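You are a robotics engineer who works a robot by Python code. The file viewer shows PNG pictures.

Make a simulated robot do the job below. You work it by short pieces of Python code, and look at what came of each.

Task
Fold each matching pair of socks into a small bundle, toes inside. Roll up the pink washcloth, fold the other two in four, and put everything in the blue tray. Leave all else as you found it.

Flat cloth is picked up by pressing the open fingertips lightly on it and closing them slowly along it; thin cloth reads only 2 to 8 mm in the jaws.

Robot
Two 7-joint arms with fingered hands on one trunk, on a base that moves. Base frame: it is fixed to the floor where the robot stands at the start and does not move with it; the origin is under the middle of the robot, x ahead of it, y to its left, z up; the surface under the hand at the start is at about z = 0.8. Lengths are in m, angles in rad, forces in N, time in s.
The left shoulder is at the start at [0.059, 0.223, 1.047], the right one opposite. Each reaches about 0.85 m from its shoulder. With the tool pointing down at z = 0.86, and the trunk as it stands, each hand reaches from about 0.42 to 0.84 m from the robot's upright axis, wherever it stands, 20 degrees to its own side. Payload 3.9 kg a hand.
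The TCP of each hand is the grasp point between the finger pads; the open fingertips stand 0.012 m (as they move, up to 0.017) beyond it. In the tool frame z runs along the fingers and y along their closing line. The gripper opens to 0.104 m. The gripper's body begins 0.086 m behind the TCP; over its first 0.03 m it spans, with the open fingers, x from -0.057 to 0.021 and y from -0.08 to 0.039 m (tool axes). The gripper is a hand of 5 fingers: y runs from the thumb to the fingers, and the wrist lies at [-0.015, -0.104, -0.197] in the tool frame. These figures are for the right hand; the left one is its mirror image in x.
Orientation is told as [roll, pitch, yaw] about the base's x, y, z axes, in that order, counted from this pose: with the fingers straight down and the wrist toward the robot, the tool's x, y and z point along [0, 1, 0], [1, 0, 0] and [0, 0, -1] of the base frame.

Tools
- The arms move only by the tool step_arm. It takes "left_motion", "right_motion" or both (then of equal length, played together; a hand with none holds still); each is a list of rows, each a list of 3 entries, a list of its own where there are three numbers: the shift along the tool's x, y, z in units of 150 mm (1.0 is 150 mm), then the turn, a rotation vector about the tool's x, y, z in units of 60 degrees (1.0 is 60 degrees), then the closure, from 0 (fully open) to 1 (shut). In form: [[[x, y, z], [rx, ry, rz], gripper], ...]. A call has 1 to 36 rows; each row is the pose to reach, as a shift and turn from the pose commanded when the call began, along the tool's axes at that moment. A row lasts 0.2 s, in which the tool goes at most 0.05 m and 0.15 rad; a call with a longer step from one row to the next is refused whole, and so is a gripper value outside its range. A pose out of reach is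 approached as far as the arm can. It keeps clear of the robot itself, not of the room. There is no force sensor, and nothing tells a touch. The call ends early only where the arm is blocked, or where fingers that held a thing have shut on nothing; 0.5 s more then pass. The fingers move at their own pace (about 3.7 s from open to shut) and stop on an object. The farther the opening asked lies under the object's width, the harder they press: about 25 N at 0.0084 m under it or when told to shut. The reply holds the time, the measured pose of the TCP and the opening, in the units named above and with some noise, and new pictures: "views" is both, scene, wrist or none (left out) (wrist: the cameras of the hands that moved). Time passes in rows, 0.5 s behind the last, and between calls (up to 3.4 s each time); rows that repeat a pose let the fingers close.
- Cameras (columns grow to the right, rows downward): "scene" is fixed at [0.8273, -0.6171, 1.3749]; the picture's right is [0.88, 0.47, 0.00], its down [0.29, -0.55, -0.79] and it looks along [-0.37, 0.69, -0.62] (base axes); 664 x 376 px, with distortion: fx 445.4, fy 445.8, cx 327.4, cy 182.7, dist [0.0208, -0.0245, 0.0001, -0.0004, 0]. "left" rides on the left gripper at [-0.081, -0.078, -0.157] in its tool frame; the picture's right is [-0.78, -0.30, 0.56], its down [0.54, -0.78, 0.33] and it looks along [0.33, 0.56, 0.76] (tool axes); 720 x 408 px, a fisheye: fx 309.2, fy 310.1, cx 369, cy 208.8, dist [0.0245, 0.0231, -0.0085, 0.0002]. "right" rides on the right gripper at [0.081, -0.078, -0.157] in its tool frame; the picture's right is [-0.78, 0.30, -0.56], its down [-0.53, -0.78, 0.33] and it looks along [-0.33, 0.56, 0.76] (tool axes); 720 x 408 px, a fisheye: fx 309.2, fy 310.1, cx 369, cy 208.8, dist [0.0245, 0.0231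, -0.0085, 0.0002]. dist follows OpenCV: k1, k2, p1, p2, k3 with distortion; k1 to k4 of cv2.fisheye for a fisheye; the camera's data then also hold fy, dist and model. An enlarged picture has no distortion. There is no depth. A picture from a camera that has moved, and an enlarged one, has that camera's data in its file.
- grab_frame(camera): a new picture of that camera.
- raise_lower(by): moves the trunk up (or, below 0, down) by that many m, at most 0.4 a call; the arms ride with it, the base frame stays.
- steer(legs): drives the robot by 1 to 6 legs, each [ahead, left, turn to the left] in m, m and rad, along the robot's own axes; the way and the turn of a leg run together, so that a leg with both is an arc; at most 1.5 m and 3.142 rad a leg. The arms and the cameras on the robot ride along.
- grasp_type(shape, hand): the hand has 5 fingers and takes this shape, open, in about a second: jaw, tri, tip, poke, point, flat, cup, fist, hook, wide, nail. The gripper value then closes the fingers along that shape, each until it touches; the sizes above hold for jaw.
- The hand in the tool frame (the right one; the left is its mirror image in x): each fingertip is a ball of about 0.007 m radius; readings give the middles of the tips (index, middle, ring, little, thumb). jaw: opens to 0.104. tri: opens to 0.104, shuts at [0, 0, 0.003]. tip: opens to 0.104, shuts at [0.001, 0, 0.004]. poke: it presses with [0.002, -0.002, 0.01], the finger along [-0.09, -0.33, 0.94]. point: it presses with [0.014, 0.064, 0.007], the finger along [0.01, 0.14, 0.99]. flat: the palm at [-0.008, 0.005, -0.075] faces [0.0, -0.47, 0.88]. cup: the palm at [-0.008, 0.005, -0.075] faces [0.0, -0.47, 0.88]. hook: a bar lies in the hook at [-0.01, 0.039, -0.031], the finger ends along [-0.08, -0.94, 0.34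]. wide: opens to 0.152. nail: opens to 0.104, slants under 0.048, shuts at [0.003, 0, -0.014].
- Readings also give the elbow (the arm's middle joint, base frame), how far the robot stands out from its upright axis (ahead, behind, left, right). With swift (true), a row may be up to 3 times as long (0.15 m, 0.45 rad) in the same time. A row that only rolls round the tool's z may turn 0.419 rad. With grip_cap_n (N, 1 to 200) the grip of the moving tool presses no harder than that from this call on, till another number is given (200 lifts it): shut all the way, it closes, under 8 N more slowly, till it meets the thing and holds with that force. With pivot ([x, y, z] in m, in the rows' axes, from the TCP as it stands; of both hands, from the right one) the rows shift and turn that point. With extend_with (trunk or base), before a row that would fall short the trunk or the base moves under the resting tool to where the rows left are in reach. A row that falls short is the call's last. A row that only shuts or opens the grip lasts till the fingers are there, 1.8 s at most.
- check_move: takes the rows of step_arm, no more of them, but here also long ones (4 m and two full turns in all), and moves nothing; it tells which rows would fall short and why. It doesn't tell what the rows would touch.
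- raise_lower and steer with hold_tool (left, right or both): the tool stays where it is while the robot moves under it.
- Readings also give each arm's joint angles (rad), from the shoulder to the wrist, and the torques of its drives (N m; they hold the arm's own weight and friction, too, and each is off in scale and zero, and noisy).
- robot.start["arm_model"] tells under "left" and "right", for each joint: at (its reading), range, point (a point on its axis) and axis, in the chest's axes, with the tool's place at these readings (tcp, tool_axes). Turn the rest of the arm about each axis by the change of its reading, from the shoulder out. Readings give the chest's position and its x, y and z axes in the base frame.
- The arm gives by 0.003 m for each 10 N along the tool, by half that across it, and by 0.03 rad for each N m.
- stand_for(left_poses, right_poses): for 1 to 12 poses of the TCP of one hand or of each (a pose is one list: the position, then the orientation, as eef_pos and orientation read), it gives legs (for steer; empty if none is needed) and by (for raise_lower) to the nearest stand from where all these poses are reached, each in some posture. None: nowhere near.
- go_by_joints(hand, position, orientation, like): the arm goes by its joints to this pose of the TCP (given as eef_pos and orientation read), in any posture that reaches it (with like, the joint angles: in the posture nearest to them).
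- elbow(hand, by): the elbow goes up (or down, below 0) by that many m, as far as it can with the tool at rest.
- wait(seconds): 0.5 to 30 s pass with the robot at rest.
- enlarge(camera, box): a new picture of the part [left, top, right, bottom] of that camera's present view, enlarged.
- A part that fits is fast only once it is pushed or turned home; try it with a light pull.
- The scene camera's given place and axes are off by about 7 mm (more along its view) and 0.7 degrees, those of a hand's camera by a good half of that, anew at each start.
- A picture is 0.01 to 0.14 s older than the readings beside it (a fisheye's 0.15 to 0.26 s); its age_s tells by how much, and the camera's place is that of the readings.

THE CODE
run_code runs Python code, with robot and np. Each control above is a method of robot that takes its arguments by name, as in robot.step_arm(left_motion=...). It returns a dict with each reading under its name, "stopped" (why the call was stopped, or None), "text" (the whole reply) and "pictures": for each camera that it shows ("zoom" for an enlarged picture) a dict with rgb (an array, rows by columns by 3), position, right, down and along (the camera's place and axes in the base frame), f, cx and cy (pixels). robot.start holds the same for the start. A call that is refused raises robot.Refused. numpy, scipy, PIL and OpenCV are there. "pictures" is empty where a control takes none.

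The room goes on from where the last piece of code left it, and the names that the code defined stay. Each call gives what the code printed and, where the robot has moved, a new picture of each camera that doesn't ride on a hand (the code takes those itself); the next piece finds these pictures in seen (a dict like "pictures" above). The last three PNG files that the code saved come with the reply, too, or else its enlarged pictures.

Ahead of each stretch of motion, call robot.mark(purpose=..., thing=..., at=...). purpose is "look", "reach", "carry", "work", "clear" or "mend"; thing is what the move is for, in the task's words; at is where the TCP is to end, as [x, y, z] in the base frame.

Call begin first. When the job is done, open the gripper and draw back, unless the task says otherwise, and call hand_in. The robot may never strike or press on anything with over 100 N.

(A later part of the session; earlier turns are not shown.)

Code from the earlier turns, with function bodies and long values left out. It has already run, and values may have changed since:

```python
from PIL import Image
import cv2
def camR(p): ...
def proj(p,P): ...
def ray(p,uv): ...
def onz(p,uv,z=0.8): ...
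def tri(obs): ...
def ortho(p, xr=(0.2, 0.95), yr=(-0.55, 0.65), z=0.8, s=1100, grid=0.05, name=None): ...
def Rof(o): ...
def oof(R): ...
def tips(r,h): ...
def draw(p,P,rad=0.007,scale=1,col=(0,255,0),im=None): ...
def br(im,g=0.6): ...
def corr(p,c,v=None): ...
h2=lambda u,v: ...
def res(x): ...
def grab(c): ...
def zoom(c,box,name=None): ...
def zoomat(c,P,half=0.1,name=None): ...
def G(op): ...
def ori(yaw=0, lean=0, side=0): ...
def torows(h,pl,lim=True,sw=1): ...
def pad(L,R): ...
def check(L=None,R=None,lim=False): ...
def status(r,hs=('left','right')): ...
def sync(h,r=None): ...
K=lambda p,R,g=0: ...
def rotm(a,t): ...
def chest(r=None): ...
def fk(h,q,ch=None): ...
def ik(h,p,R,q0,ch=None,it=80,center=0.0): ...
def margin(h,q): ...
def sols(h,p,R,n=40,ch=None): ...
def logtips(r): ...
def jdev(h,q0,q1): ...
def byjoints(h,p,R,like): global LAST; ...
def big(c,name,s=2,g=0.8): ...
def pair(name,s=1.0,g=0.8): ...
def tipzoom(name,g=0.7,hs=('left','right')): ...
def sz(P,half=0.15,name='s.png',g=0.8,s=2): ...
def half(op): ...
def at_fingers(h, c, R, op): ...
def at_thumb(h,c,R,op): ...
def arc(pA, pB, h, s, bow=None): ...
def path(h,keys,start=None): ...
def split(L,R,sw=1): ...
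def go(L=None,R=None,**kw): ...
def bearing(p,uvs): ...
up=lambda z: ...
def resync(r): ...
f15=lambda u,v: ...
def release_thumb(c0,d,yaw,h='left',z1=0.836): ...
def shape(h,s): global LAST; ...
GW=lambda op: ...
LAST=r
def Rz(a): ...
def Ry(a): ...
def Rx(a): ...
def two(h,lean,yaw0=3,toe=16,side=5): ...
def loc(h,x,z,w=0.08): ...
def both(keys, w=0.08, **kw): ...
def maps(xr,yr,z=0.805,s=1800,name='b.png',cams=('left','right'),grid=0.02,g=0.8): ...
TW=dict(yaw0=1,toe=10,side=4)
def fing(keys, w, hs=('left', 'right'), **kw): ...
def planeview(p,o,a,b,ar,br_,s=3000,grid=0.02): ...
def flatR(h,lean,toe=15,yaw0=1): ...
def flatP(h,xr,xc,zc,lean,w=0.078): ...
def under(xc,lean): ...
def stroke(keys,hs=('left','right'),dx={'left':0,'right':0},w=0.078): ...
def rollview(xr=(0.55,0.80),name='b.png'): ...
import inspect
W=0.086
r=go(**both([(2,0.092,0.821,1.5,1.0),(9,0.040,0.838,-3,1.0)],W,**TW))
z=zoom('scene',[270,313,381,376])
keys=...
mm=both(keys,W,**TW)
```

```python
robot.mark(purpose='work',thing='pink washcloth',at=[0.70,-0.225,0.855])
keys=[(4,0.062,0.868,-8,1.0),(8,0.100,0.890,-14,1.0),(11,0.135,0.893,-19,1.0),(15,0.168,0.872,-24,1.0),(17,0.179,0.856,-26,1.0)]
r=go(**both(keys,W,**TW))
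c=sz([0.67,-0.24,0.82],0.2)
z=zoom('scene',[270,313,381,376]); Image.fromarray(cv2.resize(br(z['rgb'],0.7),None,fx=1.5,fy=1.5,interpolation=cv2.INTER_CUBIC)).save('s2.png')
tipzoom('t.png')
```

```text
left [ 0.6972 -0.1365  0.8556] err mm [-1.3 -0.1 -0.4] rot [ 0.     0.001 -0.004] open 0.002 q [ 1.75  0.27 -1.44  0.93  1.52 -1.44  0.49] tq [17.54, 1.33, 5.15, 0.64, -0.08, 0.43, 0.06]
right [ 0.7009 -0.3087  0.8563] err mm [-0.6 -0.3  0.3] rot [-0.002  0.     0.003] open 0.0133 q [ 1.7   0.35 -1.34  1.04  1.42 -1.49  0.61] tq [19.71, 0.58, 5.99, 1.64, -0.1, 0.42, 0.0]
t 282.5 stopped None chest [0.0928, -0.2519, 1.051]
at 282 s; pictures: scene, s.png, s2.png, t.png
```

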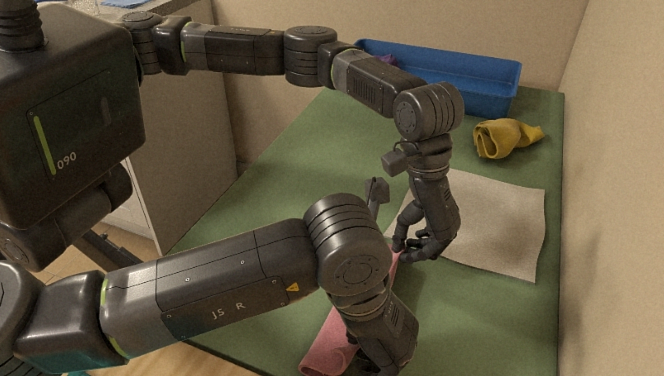

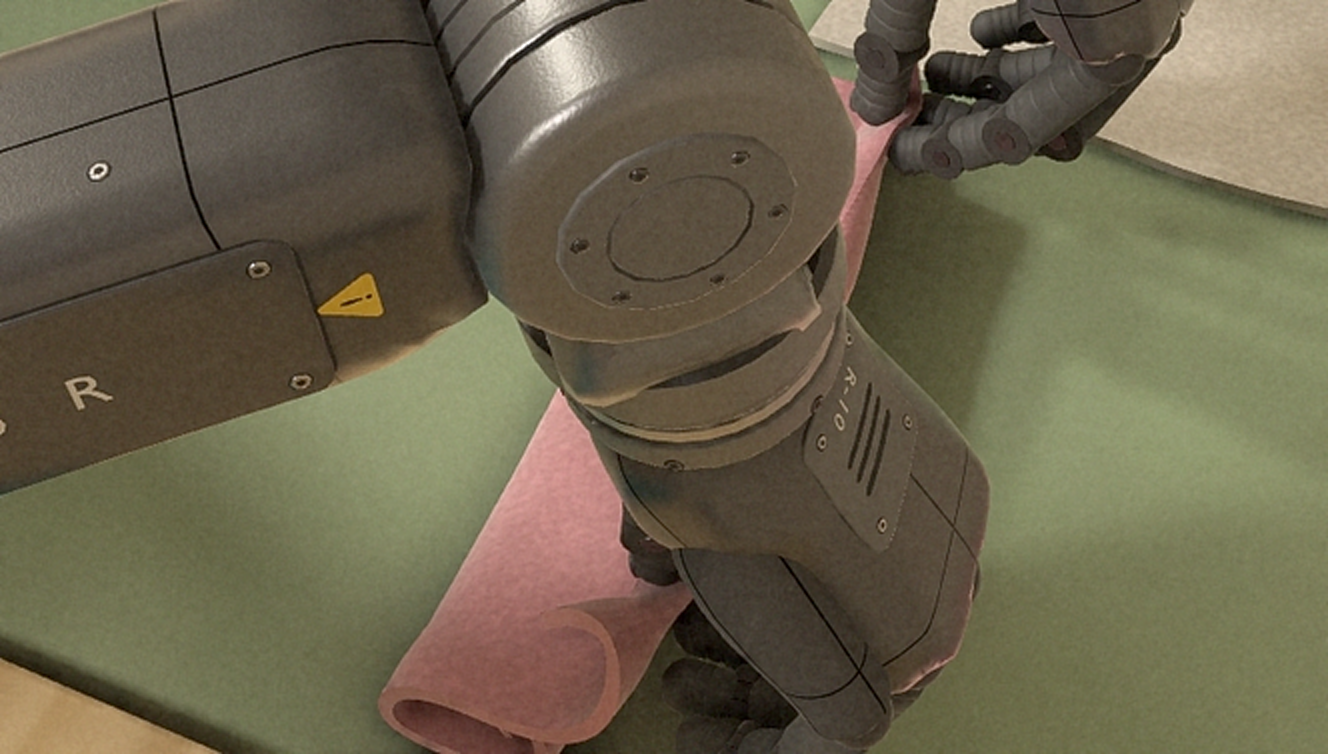

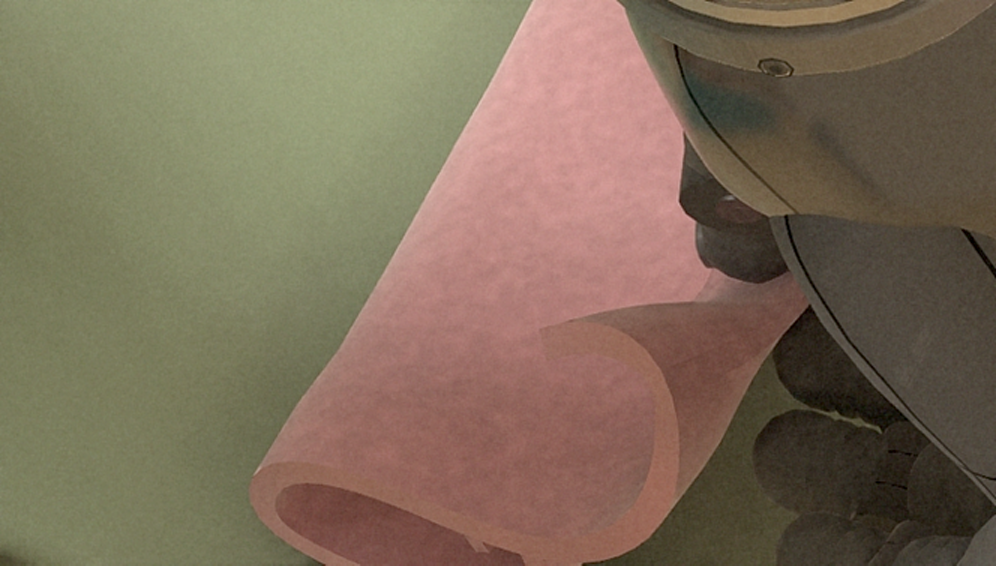

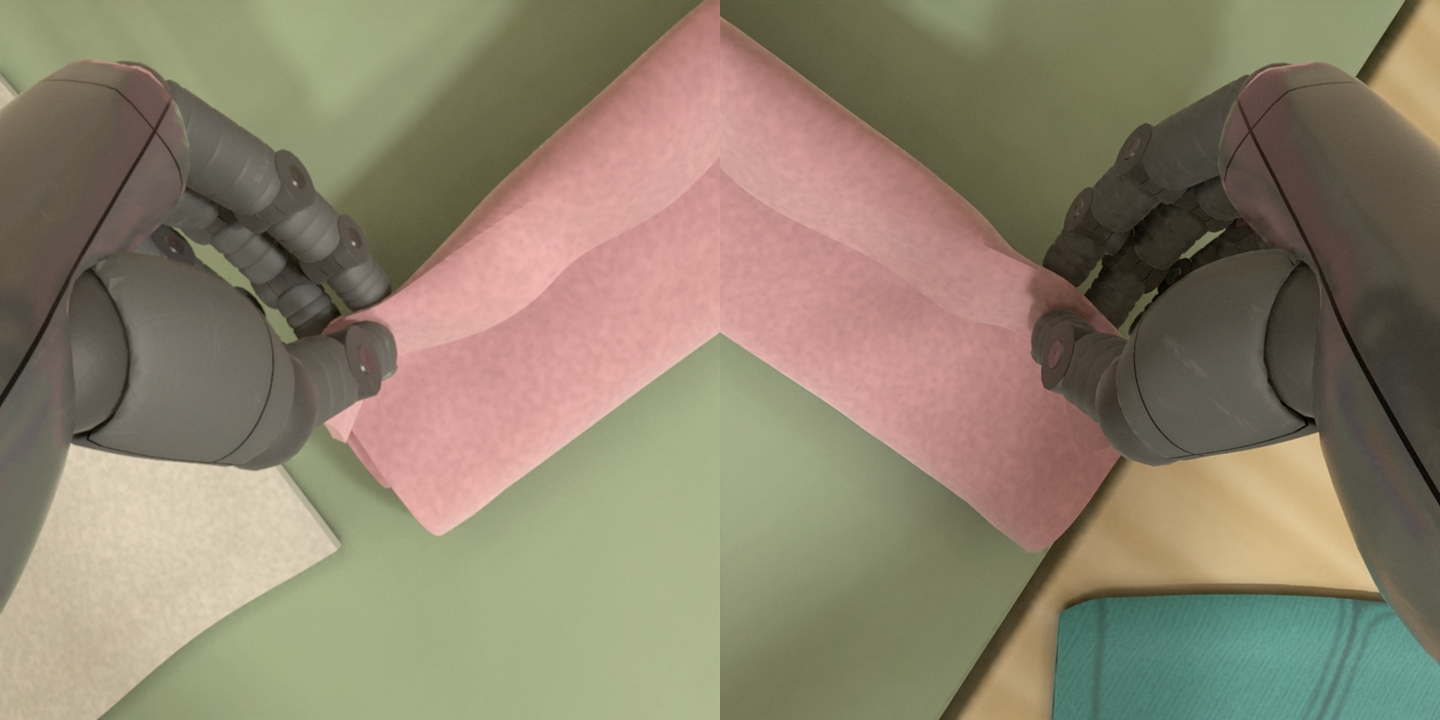

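```python
maps((0.60,0.76),(-0.38,-0.06),z=0.82,s=2300,name='c.png',cams=('left','right'))
ims=[br(zoom('left',[330,240,440,350])['rgb'],0.7),br(zoom('right',[330,240,440,350])['rgb'],0.7)]
Image.fromarray(np.hstack(ims)).save('t.png')
for h in ('left','right'): print(h,np.round(tips(LAST,h),4))
```

```text
left [[ 0.7037 -0.146   0.8485]
 [ 0.7039 -0.1268  0.8474]
 [ 0.7028 -0.11    0.8503]
 [ 0.7109 -0.0935  0.8581]
 [ 0.6907 -0.1377  0.857 ]]
right [[ 0.7127 -0.2999  0.8484]
 [ 0.7114 -0.3174  0.8468]
 [ 0.7141 -0.3333  0.8477]
 [ 0.7237 -0.3494  0.8559]
 [ 0.6959 -0.3088  0.8571]]
at 282 s; pictures: c.png, t.png
```

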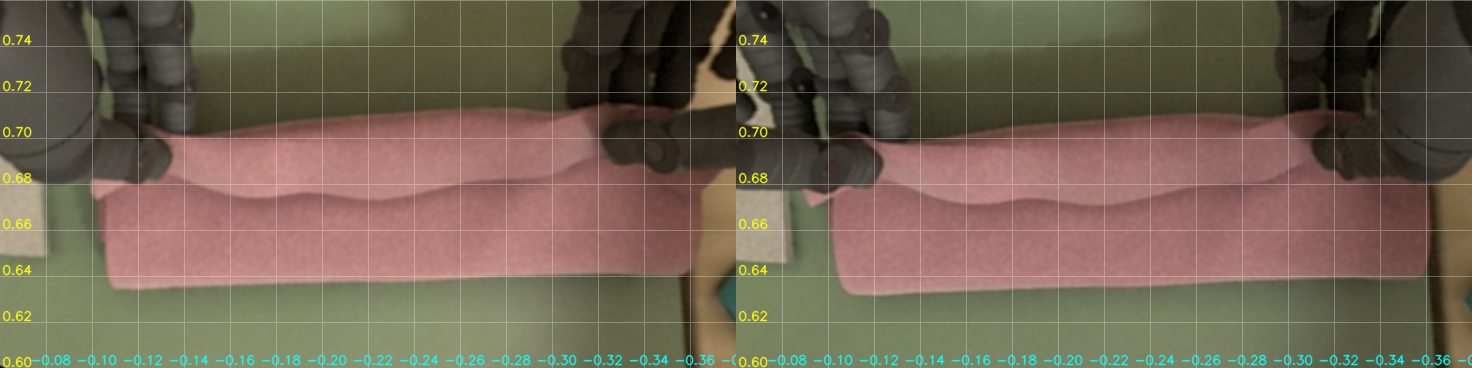

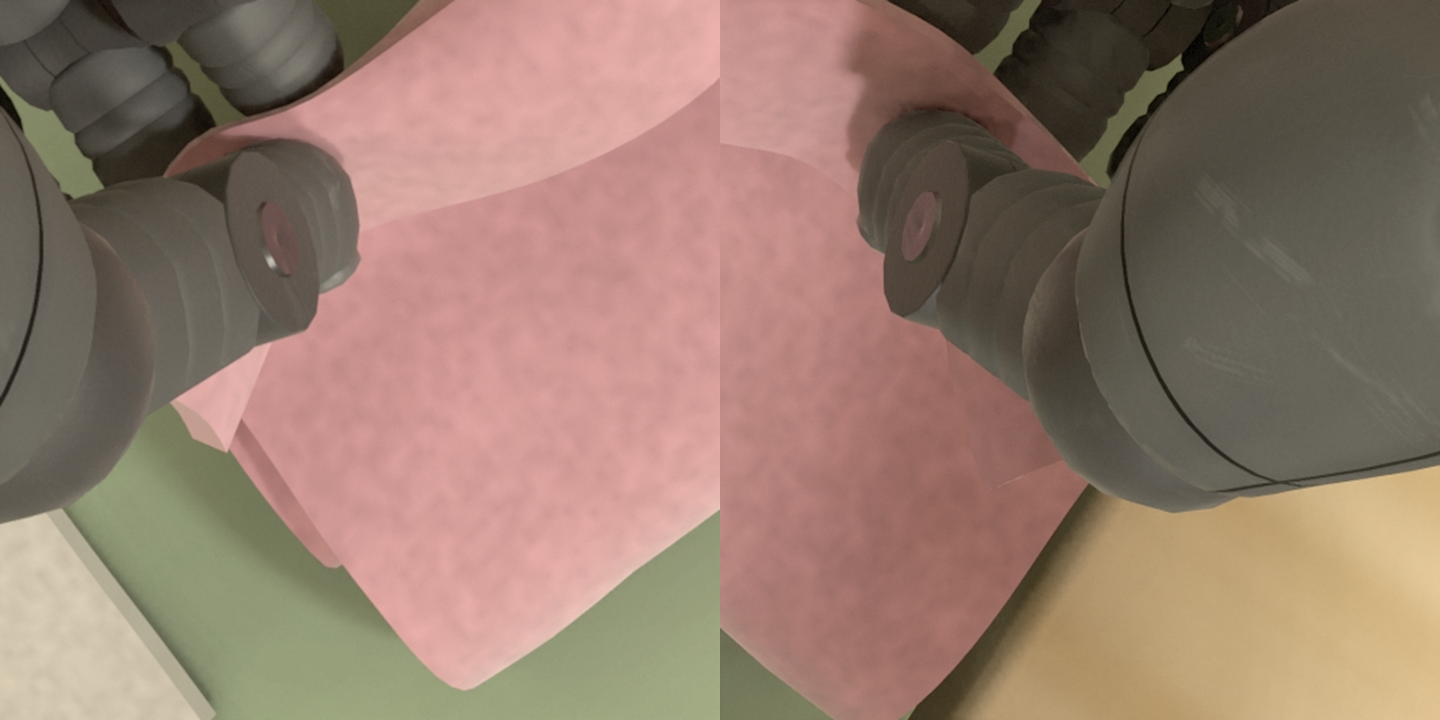

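```python
robot.mark(purpose='work',thing='pink washcloth',at=[0.735,-0.225,0.828])
keys=[(3,0.192,0.836,-27,1.0),(5,0.198,0.825,-24,1.0),(6,0.199,0.823,-22,G(0.010)),(10,0.216,0.822,-8,G(0.032)),(11,0.218,0.822,-6,G(0.034))]
r=go(**both(keys,W,**TW))
c=sz([0.69,-0.24,0.82],0.2)
maps((0.62,0.80),(-0.38,-0.06),z=0.815,s=2300,name='c.png',cams=('left','right'))
tipzoom('t.png')
for h in ('left','right'): print(h,np.round(tips(LAST,h),4))
```

```text
left [ 0.7364 -0.135   0.8217] err mm [-1.1  0.7 -0.3] rot [-0.001  0.002  0.001] open 0.0306 q [ 1.68  0.38 -1.51  1.18  1.25 -1.09  0.67] tq [16.57, 0.62, 6.98, 0.04, -0.14, 0.48, -0.03]
right [ 0.74   -0.308   0.8217] err mm [-0.5 -0.3 -0.3] rot [0.    0.003 0.003] open 0.0342 q [ 1.62  0.44 -1.41  1.27  1.14 -1.18  0.76] tq [18.66, -0.27, 7.08, 1.07, -0.24, 0.58, -0.09]
t 285.1 stopped None chest [0.0924, -0.2519, 1.0516]
left [[ 0.7589 -0.144   0.8161]
 [ 0.7611 -0.1279  0.8144]
 [ 0.7644 -0.1125  0.8162]
 [ 0.7698 -0.0953  0.8269]
 [ 0.7119 -0.131   0.8214]]
right [[ 0.7619 -0.2975  0.816 ]
 [ 0.7648 -0.3138  0.814 ]
 [ 0.7699 -0.3295  0.8165]
 [ 0.7759 -0.3457  0.8273]
 [ 0.7154 -0.3121  0.8214]]
at 285 s; pictures: scene, s.png, c.png, t.png
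```

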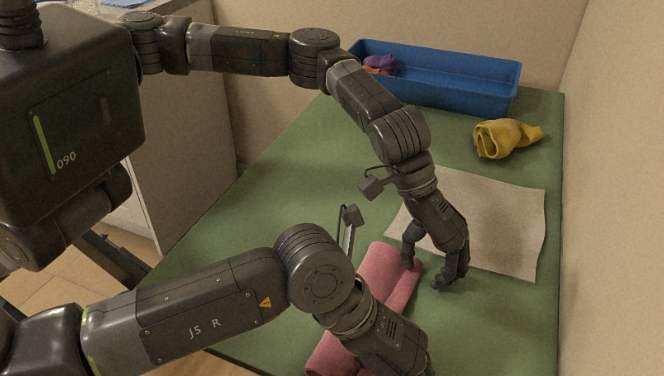

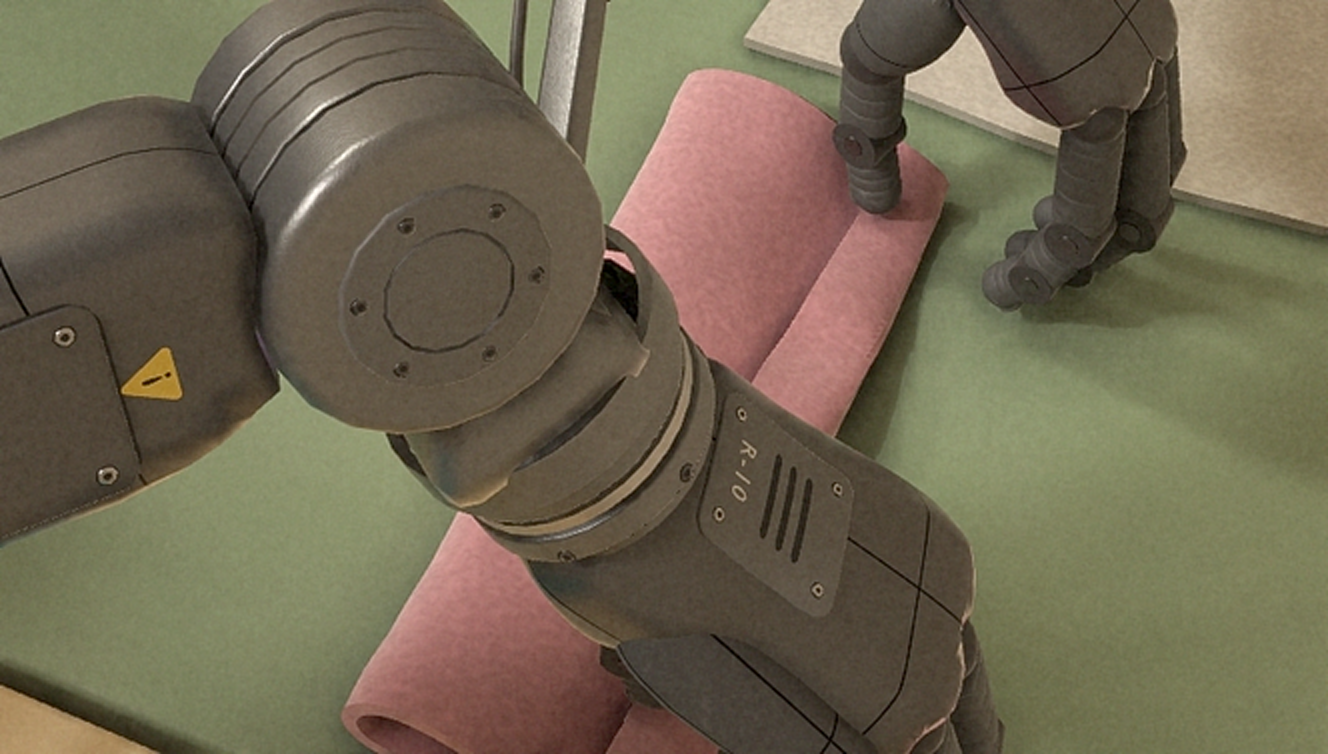

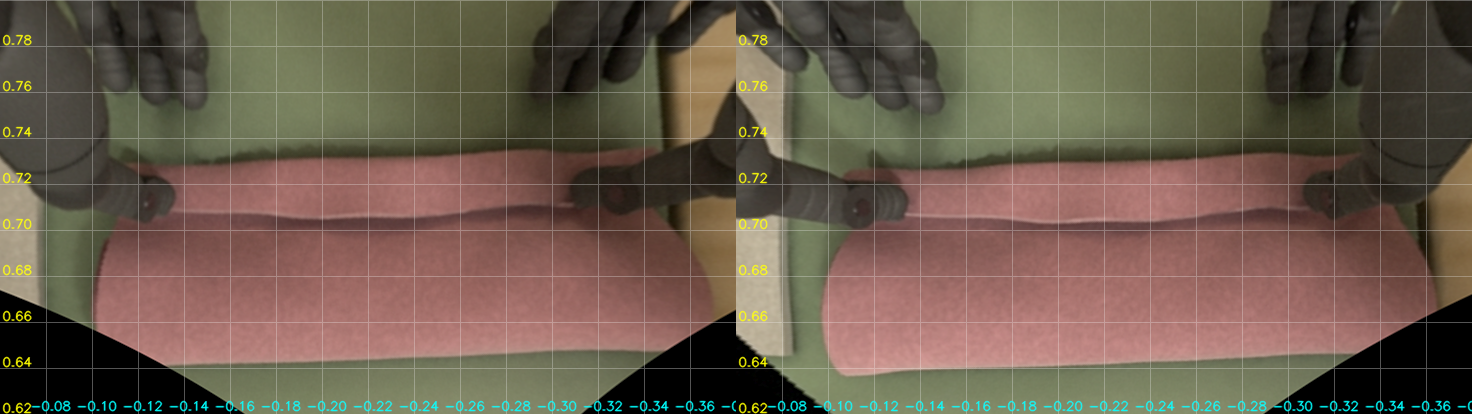

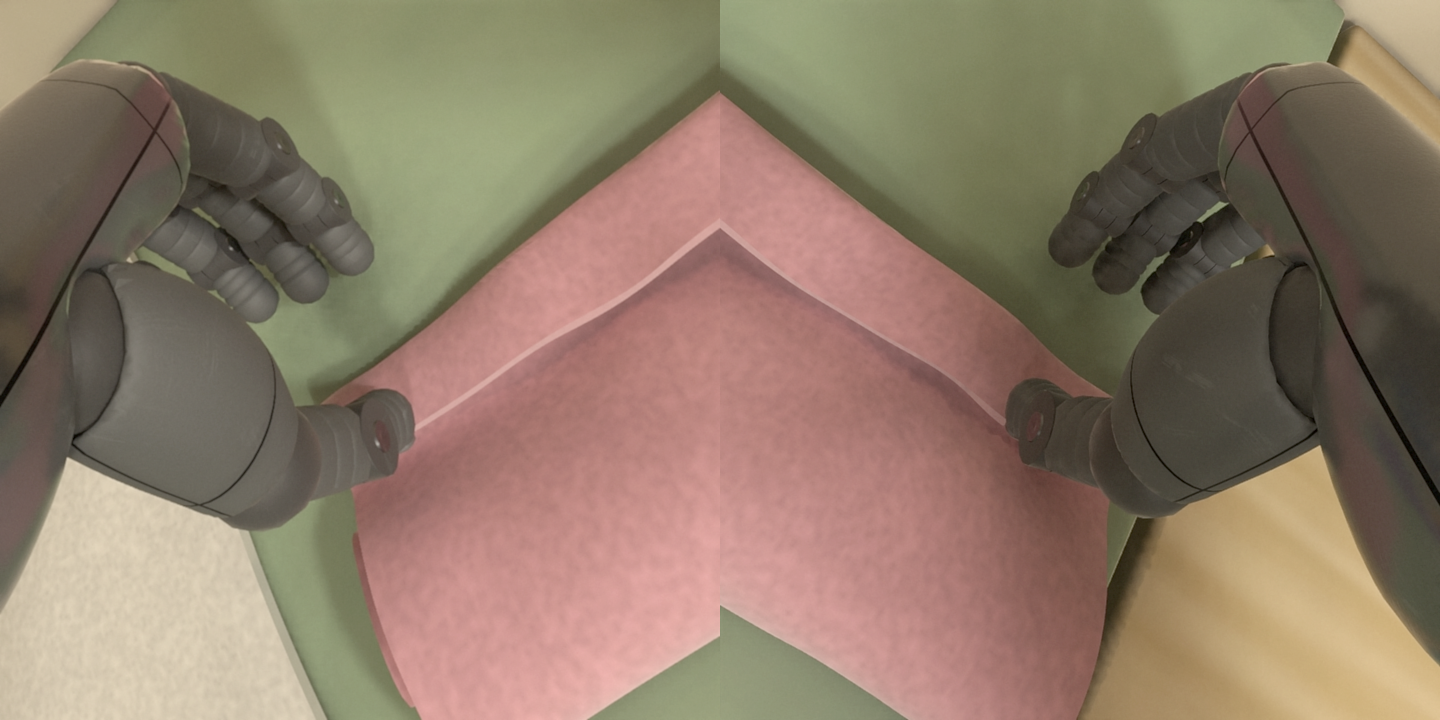

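```python
def thumb(keys,w,hs=('left','right'),**kw):
    out={}
    for h in hs:
        ks=[]
        for t,x,z,l,op in keys:
            R=two(h,l,**kw); ks.append((t,at_thumb(h,loc(h,x,z,w),R,op),R,G(op)))
        out['L' if h=='left' else 'R']=path(h,ks)
    return out
mm=thumb([(2,0.196,0.8168,-1,0.032),(5,0.215,0.8160,4,0.030),(8,0.238,0.8128,7,0.030),(10,0.250,0.8150,9,0.030),(13,0.235,0.850,6,0.040)],0.090,**TW)
print(check(**mm)['text'][:300])
r=go(**mm)
c=sz([0.70,-0.24,0.82],0.2)
maps((0.62,0.80),(-0.38,-0.06),z=0.81,s=2300,name='c.png',cams=('left','right'))
a,b=pair('p.png',1.25)
```

```text
every row is in reach
left fingertips at the last pose, as now bent (base frame): [[0.803, -0.145, 0.855], [0.806, -0.128, 0.854], [0.809, -0.112, 0.857], [0.811, -0.096, 0.868], [0.756, -0.131, 0.85]]
right fingertips at the last pose, as now bent (base frame): [[0.806, -0.296, 0.855], [0.809, -0.312, 0.854], [0.813, -0.328, 0.857], [0.817, -0.344, 0.869], [0.759, -0.311, 0.85]]
every row is in reach
left fingertips at the last pose, as now bent (base frame): [[0.803, -0.145, 0.855], [0.806, -0.128, 0.854], [0.809, -0.112, 0.857], [0.811, -0.096, 0.868], [0.756, -0.131, 0.85]]
right fingertips at the last pose, as now bent (base frame): [[0.806, -0.296, 0.855], [0.809, -0.3
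left [ 0.7802 -0.1351  0.8552] err mm [-0.6  0.4 -0.6] rot [-0.    -0.004 -0.001] open 0.0373 q [ 1.71  0.38 -1.51  1.17  1.1  -0.96  0.71] tq [17.59, 0.74, 6.67, 0.28, -0.39, 0.64, 0.05]
right [ 0.7839 -0.3065  0.8555] err mm [ 0.1 -0.1 -0.3] rot [-0.002 -0.002  0.004] open 0.0399 q [ 1.65  0.44 -1.41  1.26  0.98 -1.05  0.8 ] tq [19.66, -0.17, 7.16, 0.96, -0.38, 0.54, -0.07]
t 288.2 stopped None chest [0.0928, -0.2518, 1.0511]
at 288 s; pictures: scene, s.png, c.png, p.png
```

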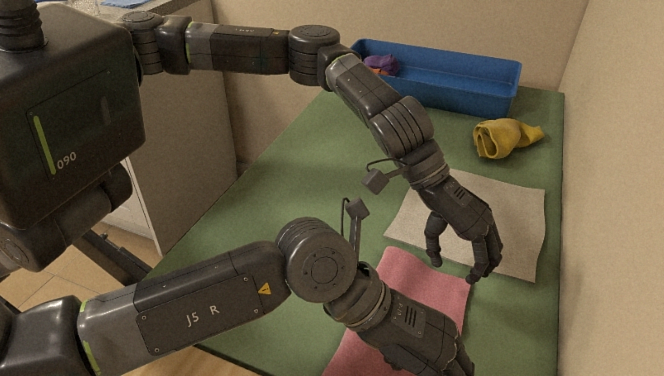

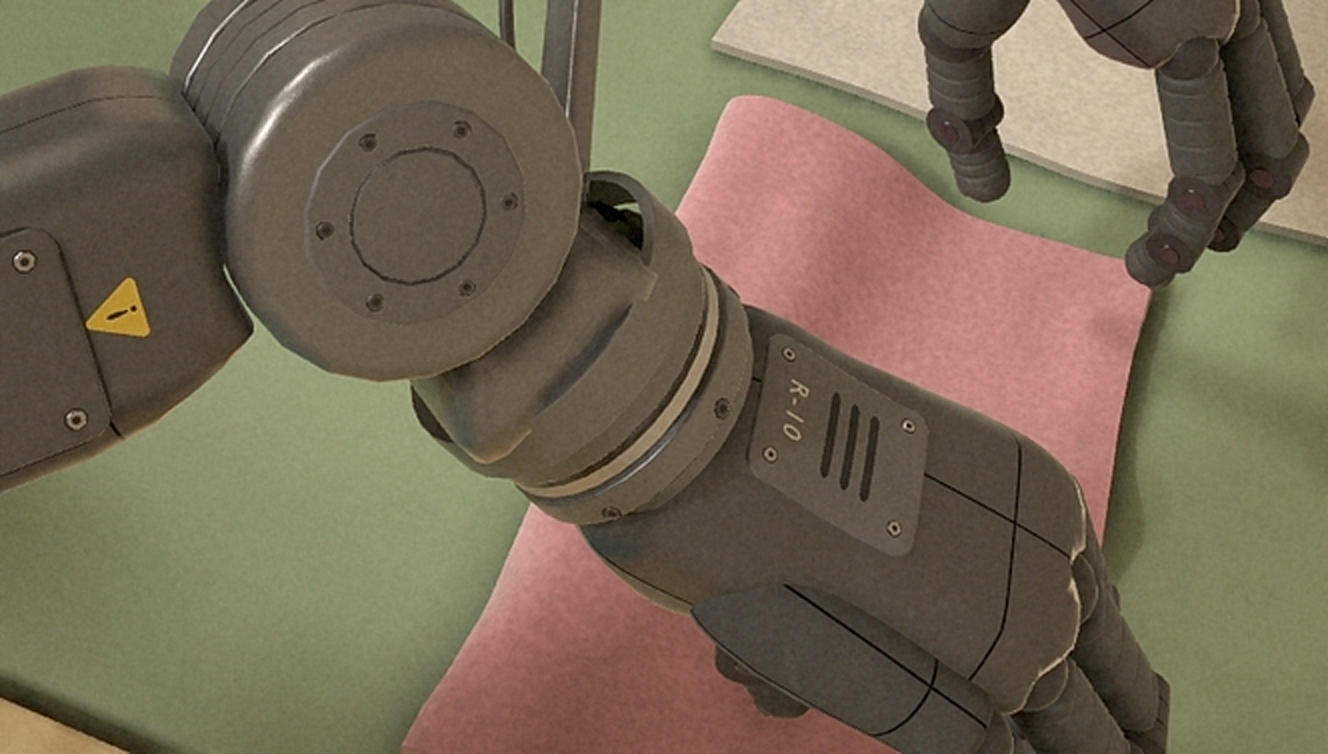

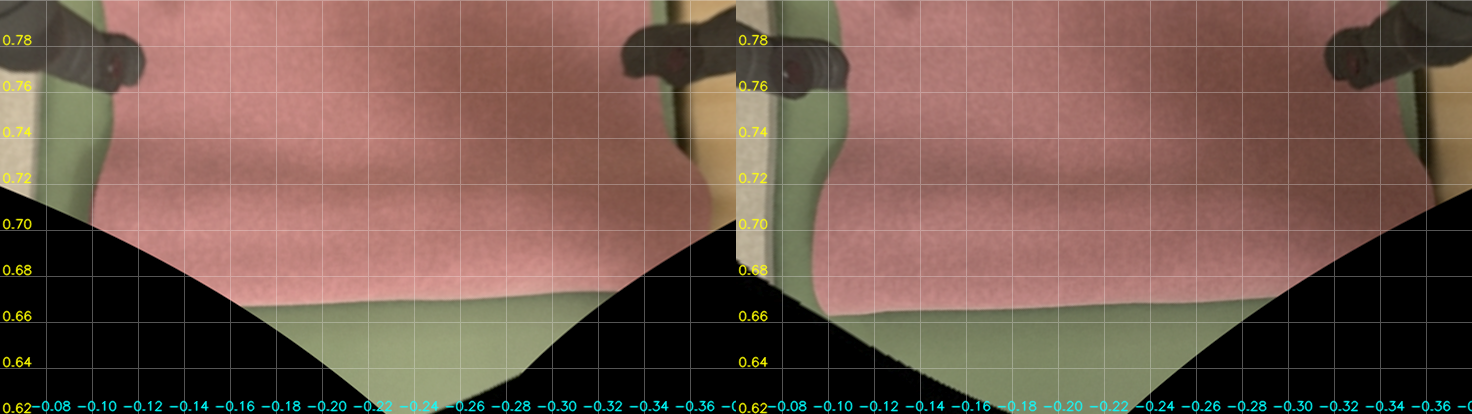

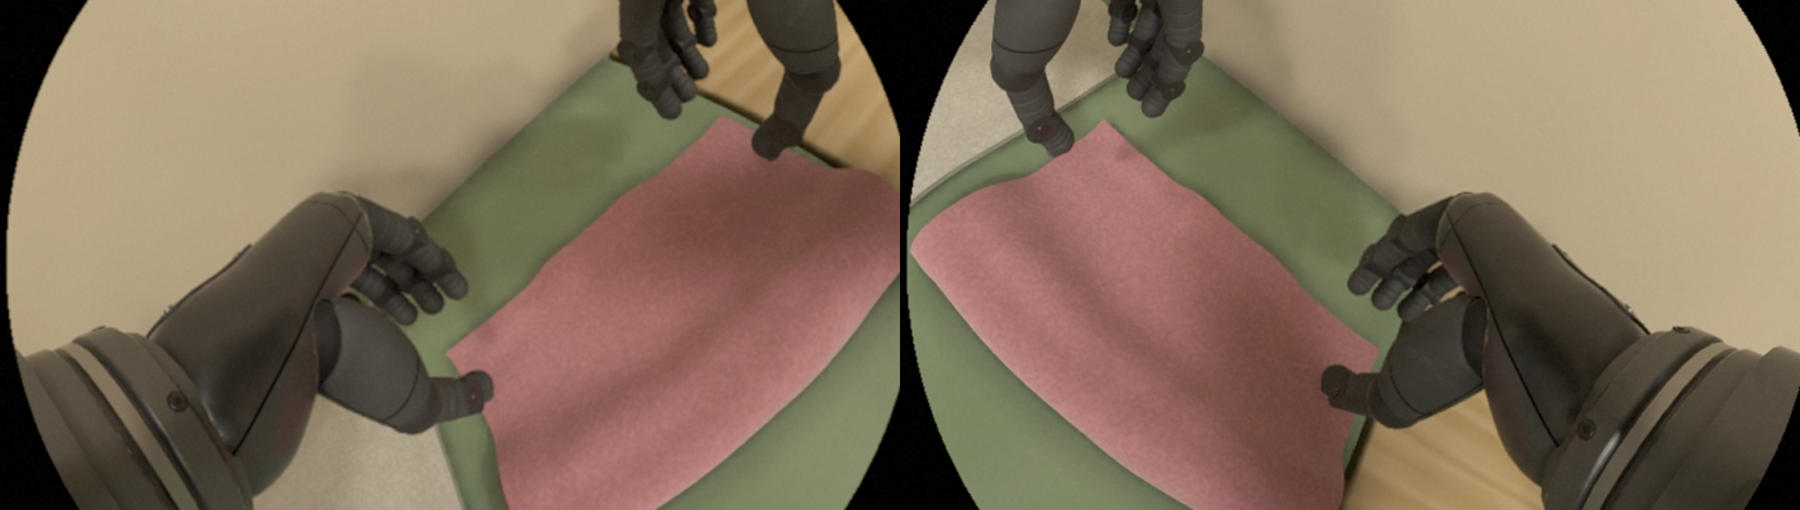

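```python
robot.mark(purpose='reach',thing='pink washcloth',at=[0.698,-0.225,0.82])
W=0.084
r=go(**both([(7,0.176,0.852,-8,G(0.076))],W,**TW))
maps((0.64,0.84),(-0.38,-0.06),z=0.805,s=2300,name='b.png',cams=('left','right'))
maps((0.64,0.84),(-0.38,-0.06),z=0.825,s=2300,name='c.png',cams=('left','right'))
a,b=pair('p.png',1.25)
```

```text
left [ 0.6947 -0.1381  0.8516] err mm [-0.8  0.3 -0.4] rot [0.002 0.002 0.002] open 0.0794 q [ 1.74  0.46 -1.5   1.38  1.27 -1.2   0.78] tq [16.89, 0.41, 6.85, -0.12, -0.26, 0.45, 0.08]
right [ 0.6983 -0.3067  0.852 ] err mm [-0.1 -0.3  0. ] rot [-0.003 -0.     0.002] open 0.0751 q [ 1.67  0.51 -1.4   1.45  1.17 -1.28  0.87] tq [18.08, -0.25, 7.52, 0.68, -0.27, 0.43, -0.09]
t 290.1 stopped None chest [0.0926, -0.2518, 1.051]
at 290 s; pictures: scene, b.png, c.png, p.png
```

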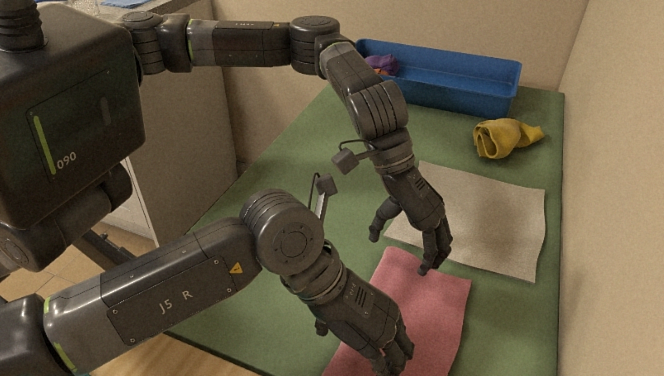

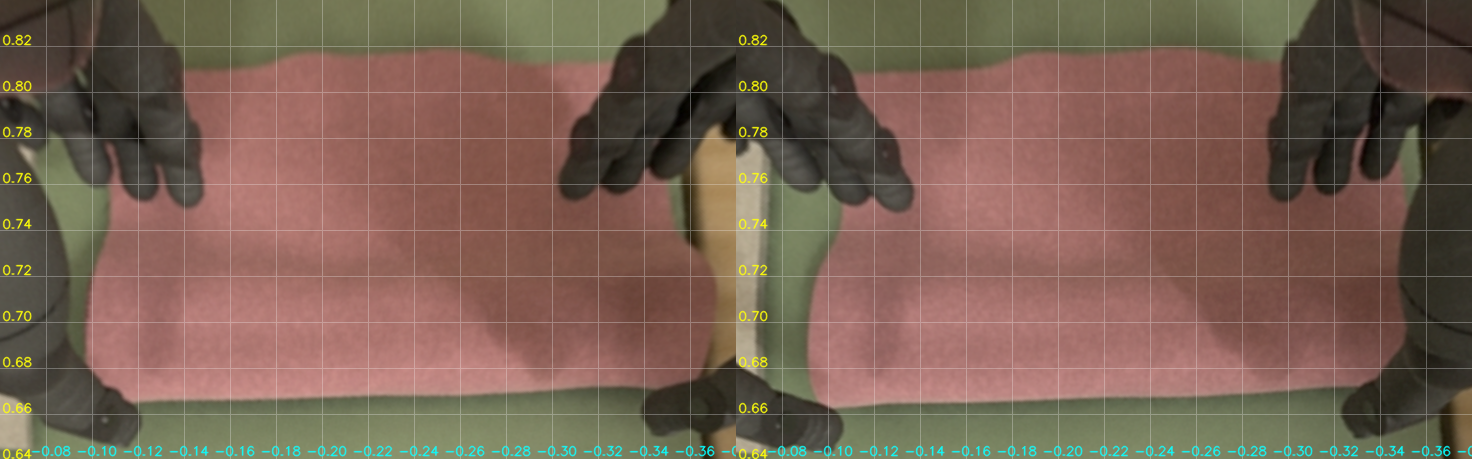

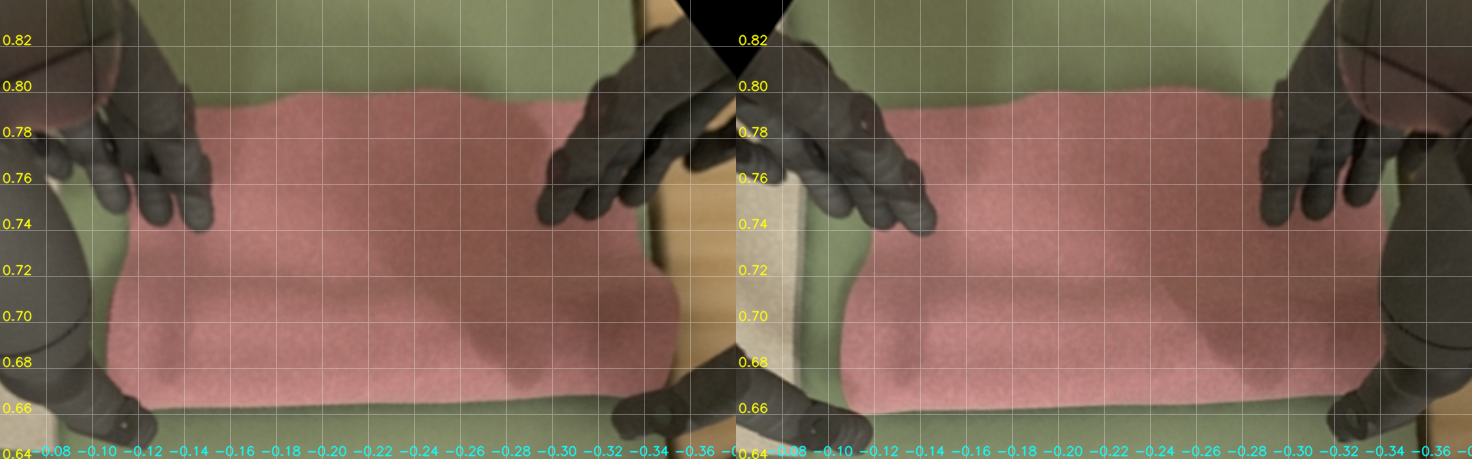

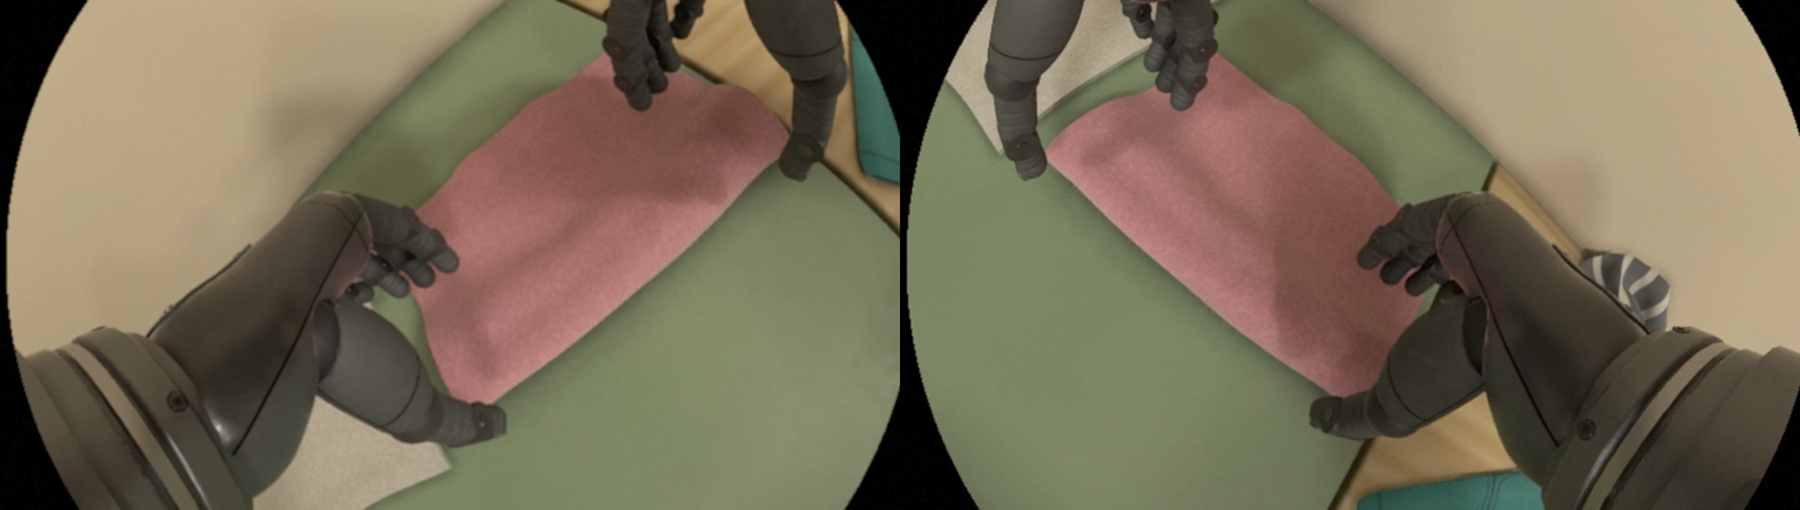

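```python
r=go(**both([(4,0.168,0.824,0,G(0.062)),(6,0.1675,0.8158,2,G(0.060))],W,**TW))
for h in ('left','right'): print(h,np.round(tips(LAST,h),4))
robot.mark(purpose='work',thing='pink washcloth',at=[0.69,-0.225,0.816])
r=go(**both([(8,0.1675,0.8158,2,G(0.024)),(9,0.1675,0.8158,2,G(0.024))],W,**TW),grip_cap_n=8)
for h in ('left','right'): print(h,np.round(tips(LAST,h),4))
c=sz([0.70,-0.24,0.82],0.2)
a,b=pair('p.png',1.25)
tipzoom('t.png')
```

```text
left [ 0.6859 -0.1383  0.816 ] err mm [-1.1  0.3  0.2] rot [0.001 0.003 0.002] open 0.0595 q [ 1.67  0.55 -1.57  1.59  1.   -1.05  0.99] tq [14.77, 1.31, 6.75, -0.02, -0.38, 0.36, -0.03]
right [ 0.6893 -0.307   0.8162] err mm [-0.6 -0.4  0.4] rot [0.001 0.004 0.002] open 0.0602 q [ 1.6   0.59 -1.47  1.65  0.91 -1.16  1.05] tq [16.38, 0.97, 7.53, 0.85, -0.45, 0.47, -0.09]
t 291.7 stopped None chest [0.0919, -0.2518, 1.0514]
left [[ 0.7218 -0.1501  0.8137]
 [ 0.7231 -0.1332  0.8122]
 [ 0.7226 -0.1175  0.8138]
 [ 0.7283 -0.1017  0.8257]
 [ 0.6497 -0.1331  0.8127]]
right [[ 0.7243 -0.2938  0.8138]
 [ 0.7271 -0.3092  0.812 ]
 [ 0.7321 -0.3264  0.816 ]
 [ 0.7358 -0.3423  0.8264]
 [ 0.6526 -0.3142  0.8131]]
left [ 0.6859 -0.1384  0.8162] err mm [-1.1  0.2  0.4] rot [0.001 0.003 0.002] open 0.0211 q [ 1.67  0.55 -1.57  1.59  1.   -1.05  0.99] tq [14.73, 1.07, 6.65, -0.32, -0.43, 0.2, -0.02]
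right [ 0.6894 -0.307   0.8166] err mm [-0.5 -0.4  0.8] rot [0.    0.005 0.002] open 0.0239 q [ 1.6   0.59 -1.47  1.65  0.91 -1.16  1.05] tq [16.41, 0.35, 7.04, 0.81, -0.45, 0.22, -0.07]
t 294.7 stopped None chest [0.0918, -0.2519, 1.0514]
left [[ 0.7019 -0.1466  0.8142]
 [ 0.7052 -0.1304  0.8116]
 [ 0.7046 -0.1132  0.8142]
 [ 0.7083 -0.0974  0.8264]
 [ 0.6735 -0.1377  0.8141]]
right [[ 0.7055 -0.2968  0.8147]
 [ 0.7107 -0.3136  0.8136]
 [ 0.7094 -0.3307  0.816 ]
 [ 0.7142 -0.3467  0.8261]
 [ 0.6778 -0.3086  0.8153]]
at 295 s; pictures: scene, s.png, p.png, t.png
```

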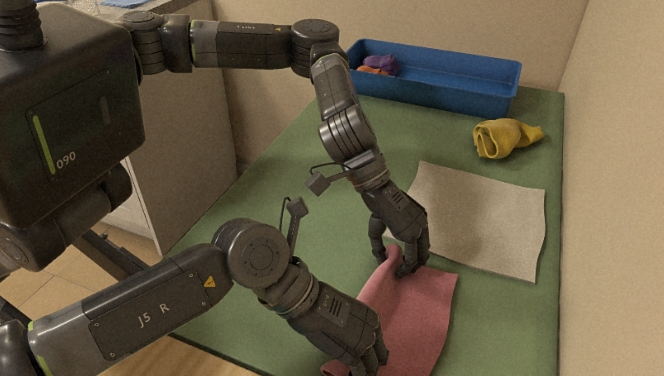

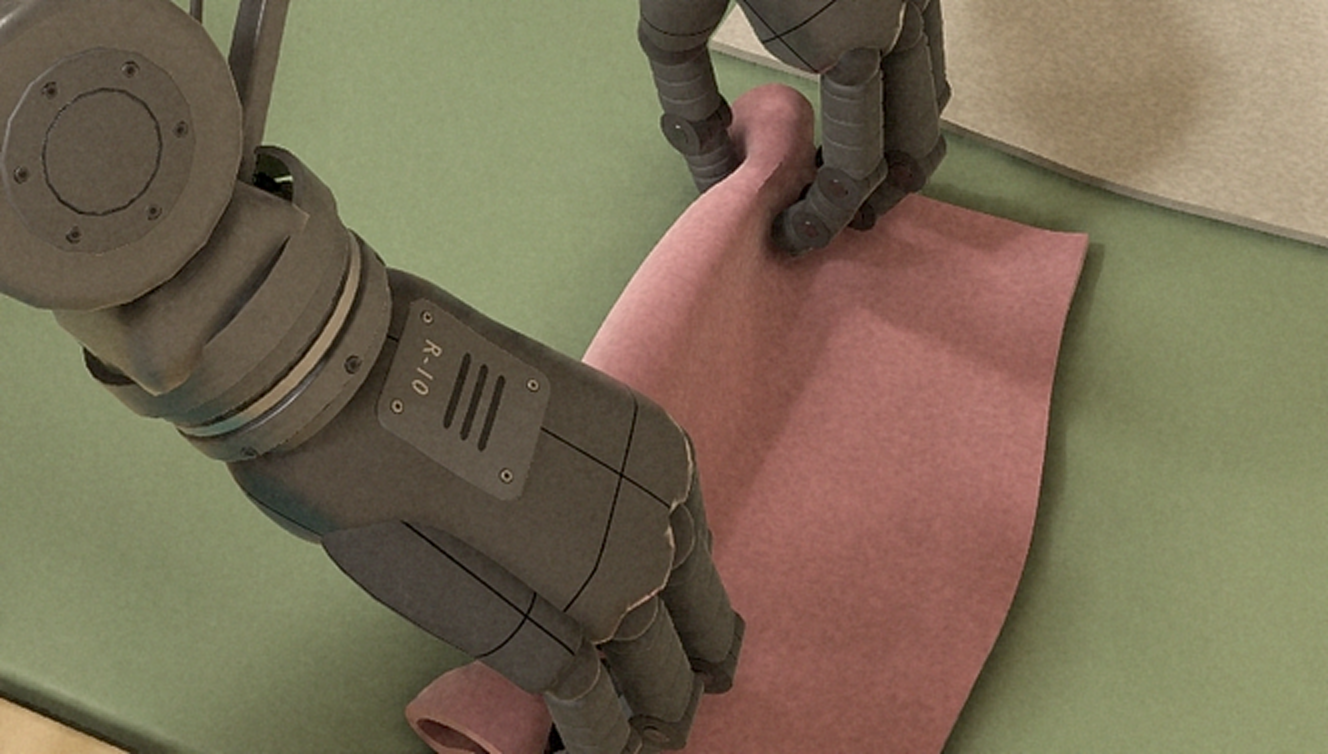

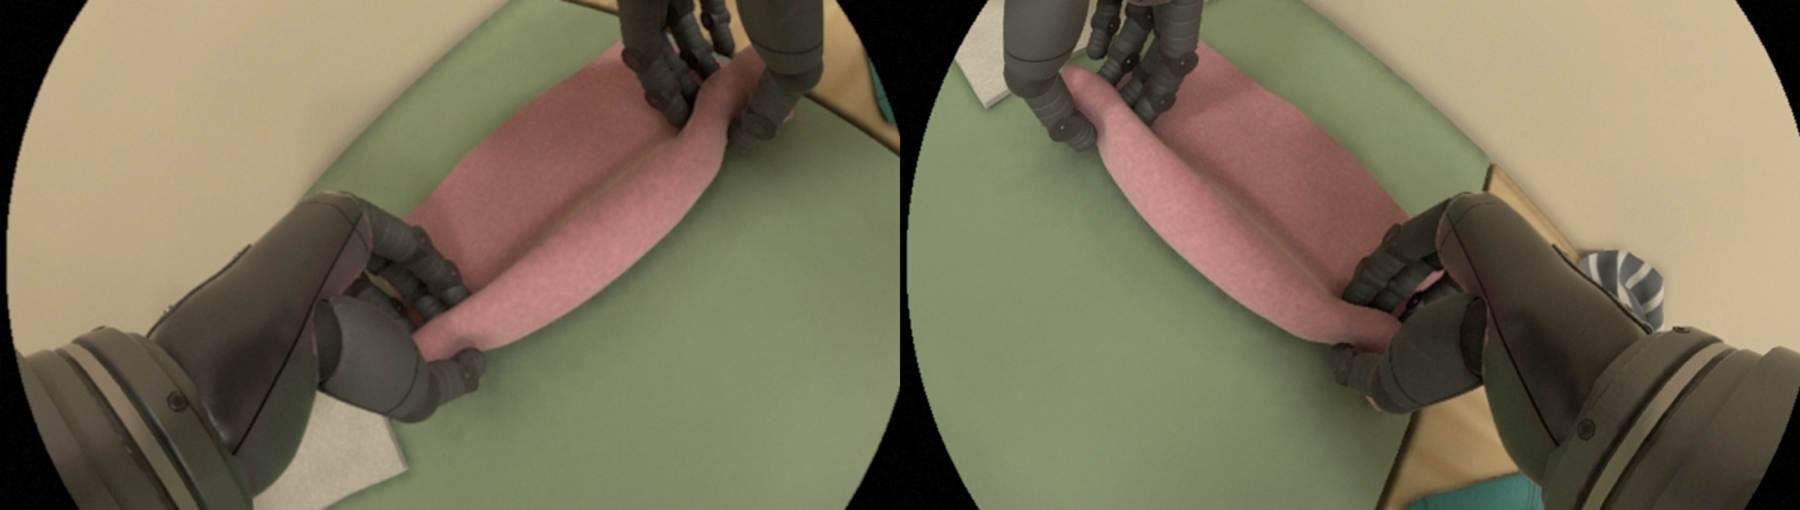

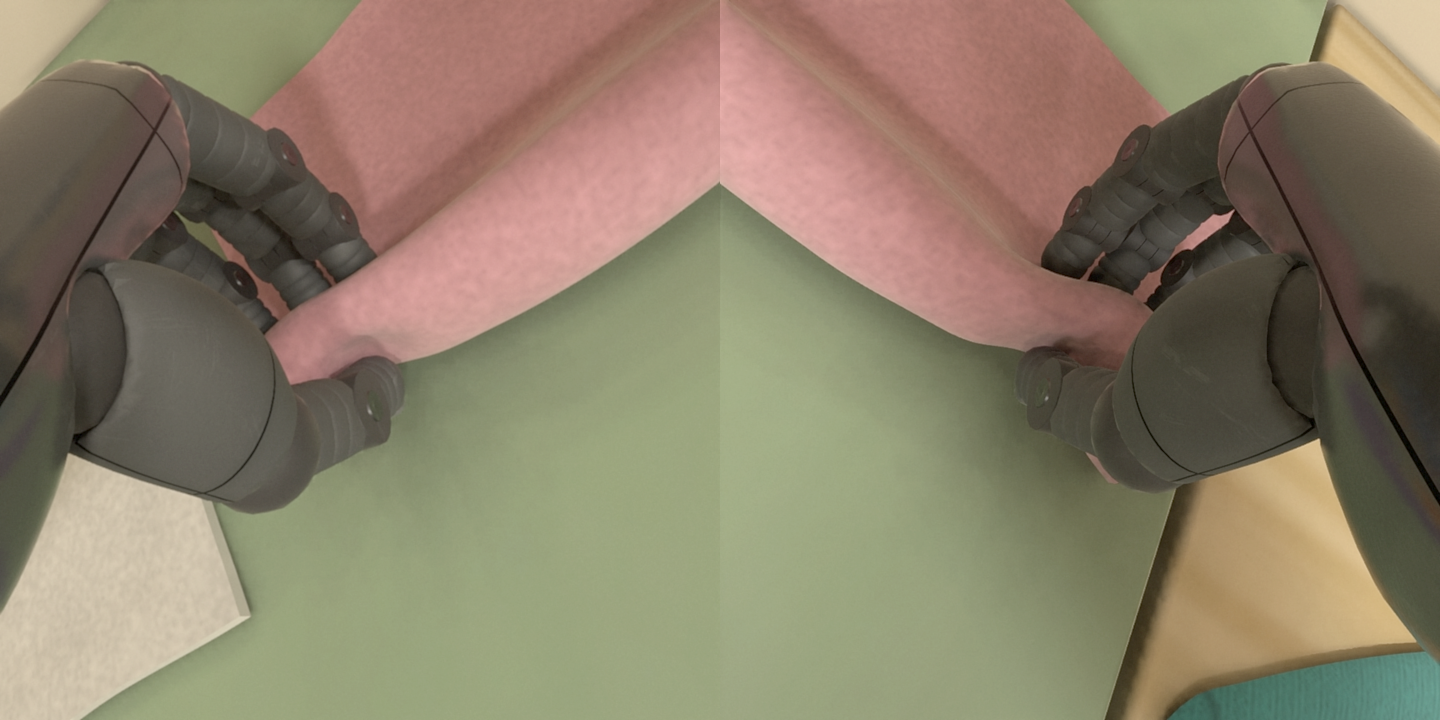

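```python
robot.mark(purpose='work',thing='pink washcloth',at=[0.62,-0.225,0.91])
g=G(0.022)
mm=both([(3,0.160,0.835,8,g),(8,0.130,0.880,32,g),(13,0.100,0.905,54,g)],W,**TW)
t=check(**mm)['text']
r=go(**mm)
c=sz([0.62,-0.27,0.87],0.17)
z=zoomat('scene',[0.62,-0.35,0.875],0.085); Image.fromarray(cv2.resize(br(z['rgb'],0.7),None,fx=2,fy=2,interpolation=cv2.INTER_CUBIC)).save('s2.png')
a,b=pair('p.png',1.25)
```

```text
every row is in reach
left fingertips at the last pose, as now bent (base frame): [[0.629, -0.148, 0.915], [0.633, -0.131, 0.917], [0.629, -0.114, 0.917], [0.623, -0.1, 0.927], [0.611, -0.137, 0.89]]
right fingertips at the last pose, as now bent (base frame): [[0.634, -0.298, 0.916], [0.638, -0.315, 0.919], [0.634, -0.332, 0.918], [0.628, -0.348, 0.929], [0.614, -0.311, 0.89]]
left [ 0.6185 -0.1392  0.905 ] err mm [-1.   0.6  0. ] rot [-0.005  0.001  0.001] open 0.0224 q [ 1.45  0.76 -1.64  2.24 -0.36 -1.3   1.55] tq [11.37, 2.4, 6.51, 1.86, -0.98, 0.03, 0.09]
right [ 0.6217 -0.3075  0.9052] err mm [-0.8  0.2  0.2] rot [-0.002  0.001  0.   ] open 0.0218 q [ 1.43  0.73 -1.62  2.27 -0.36 -1.44  1.52] tq [12.67, 0.62, 6.59, 2.15, -1.03, -0.02, -0.06]
t 298.4 stopped None chest [0.0909, -0.2517, 1.0513]
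at 298 s; pictures: scene, s.png, s2.png, p.png
```

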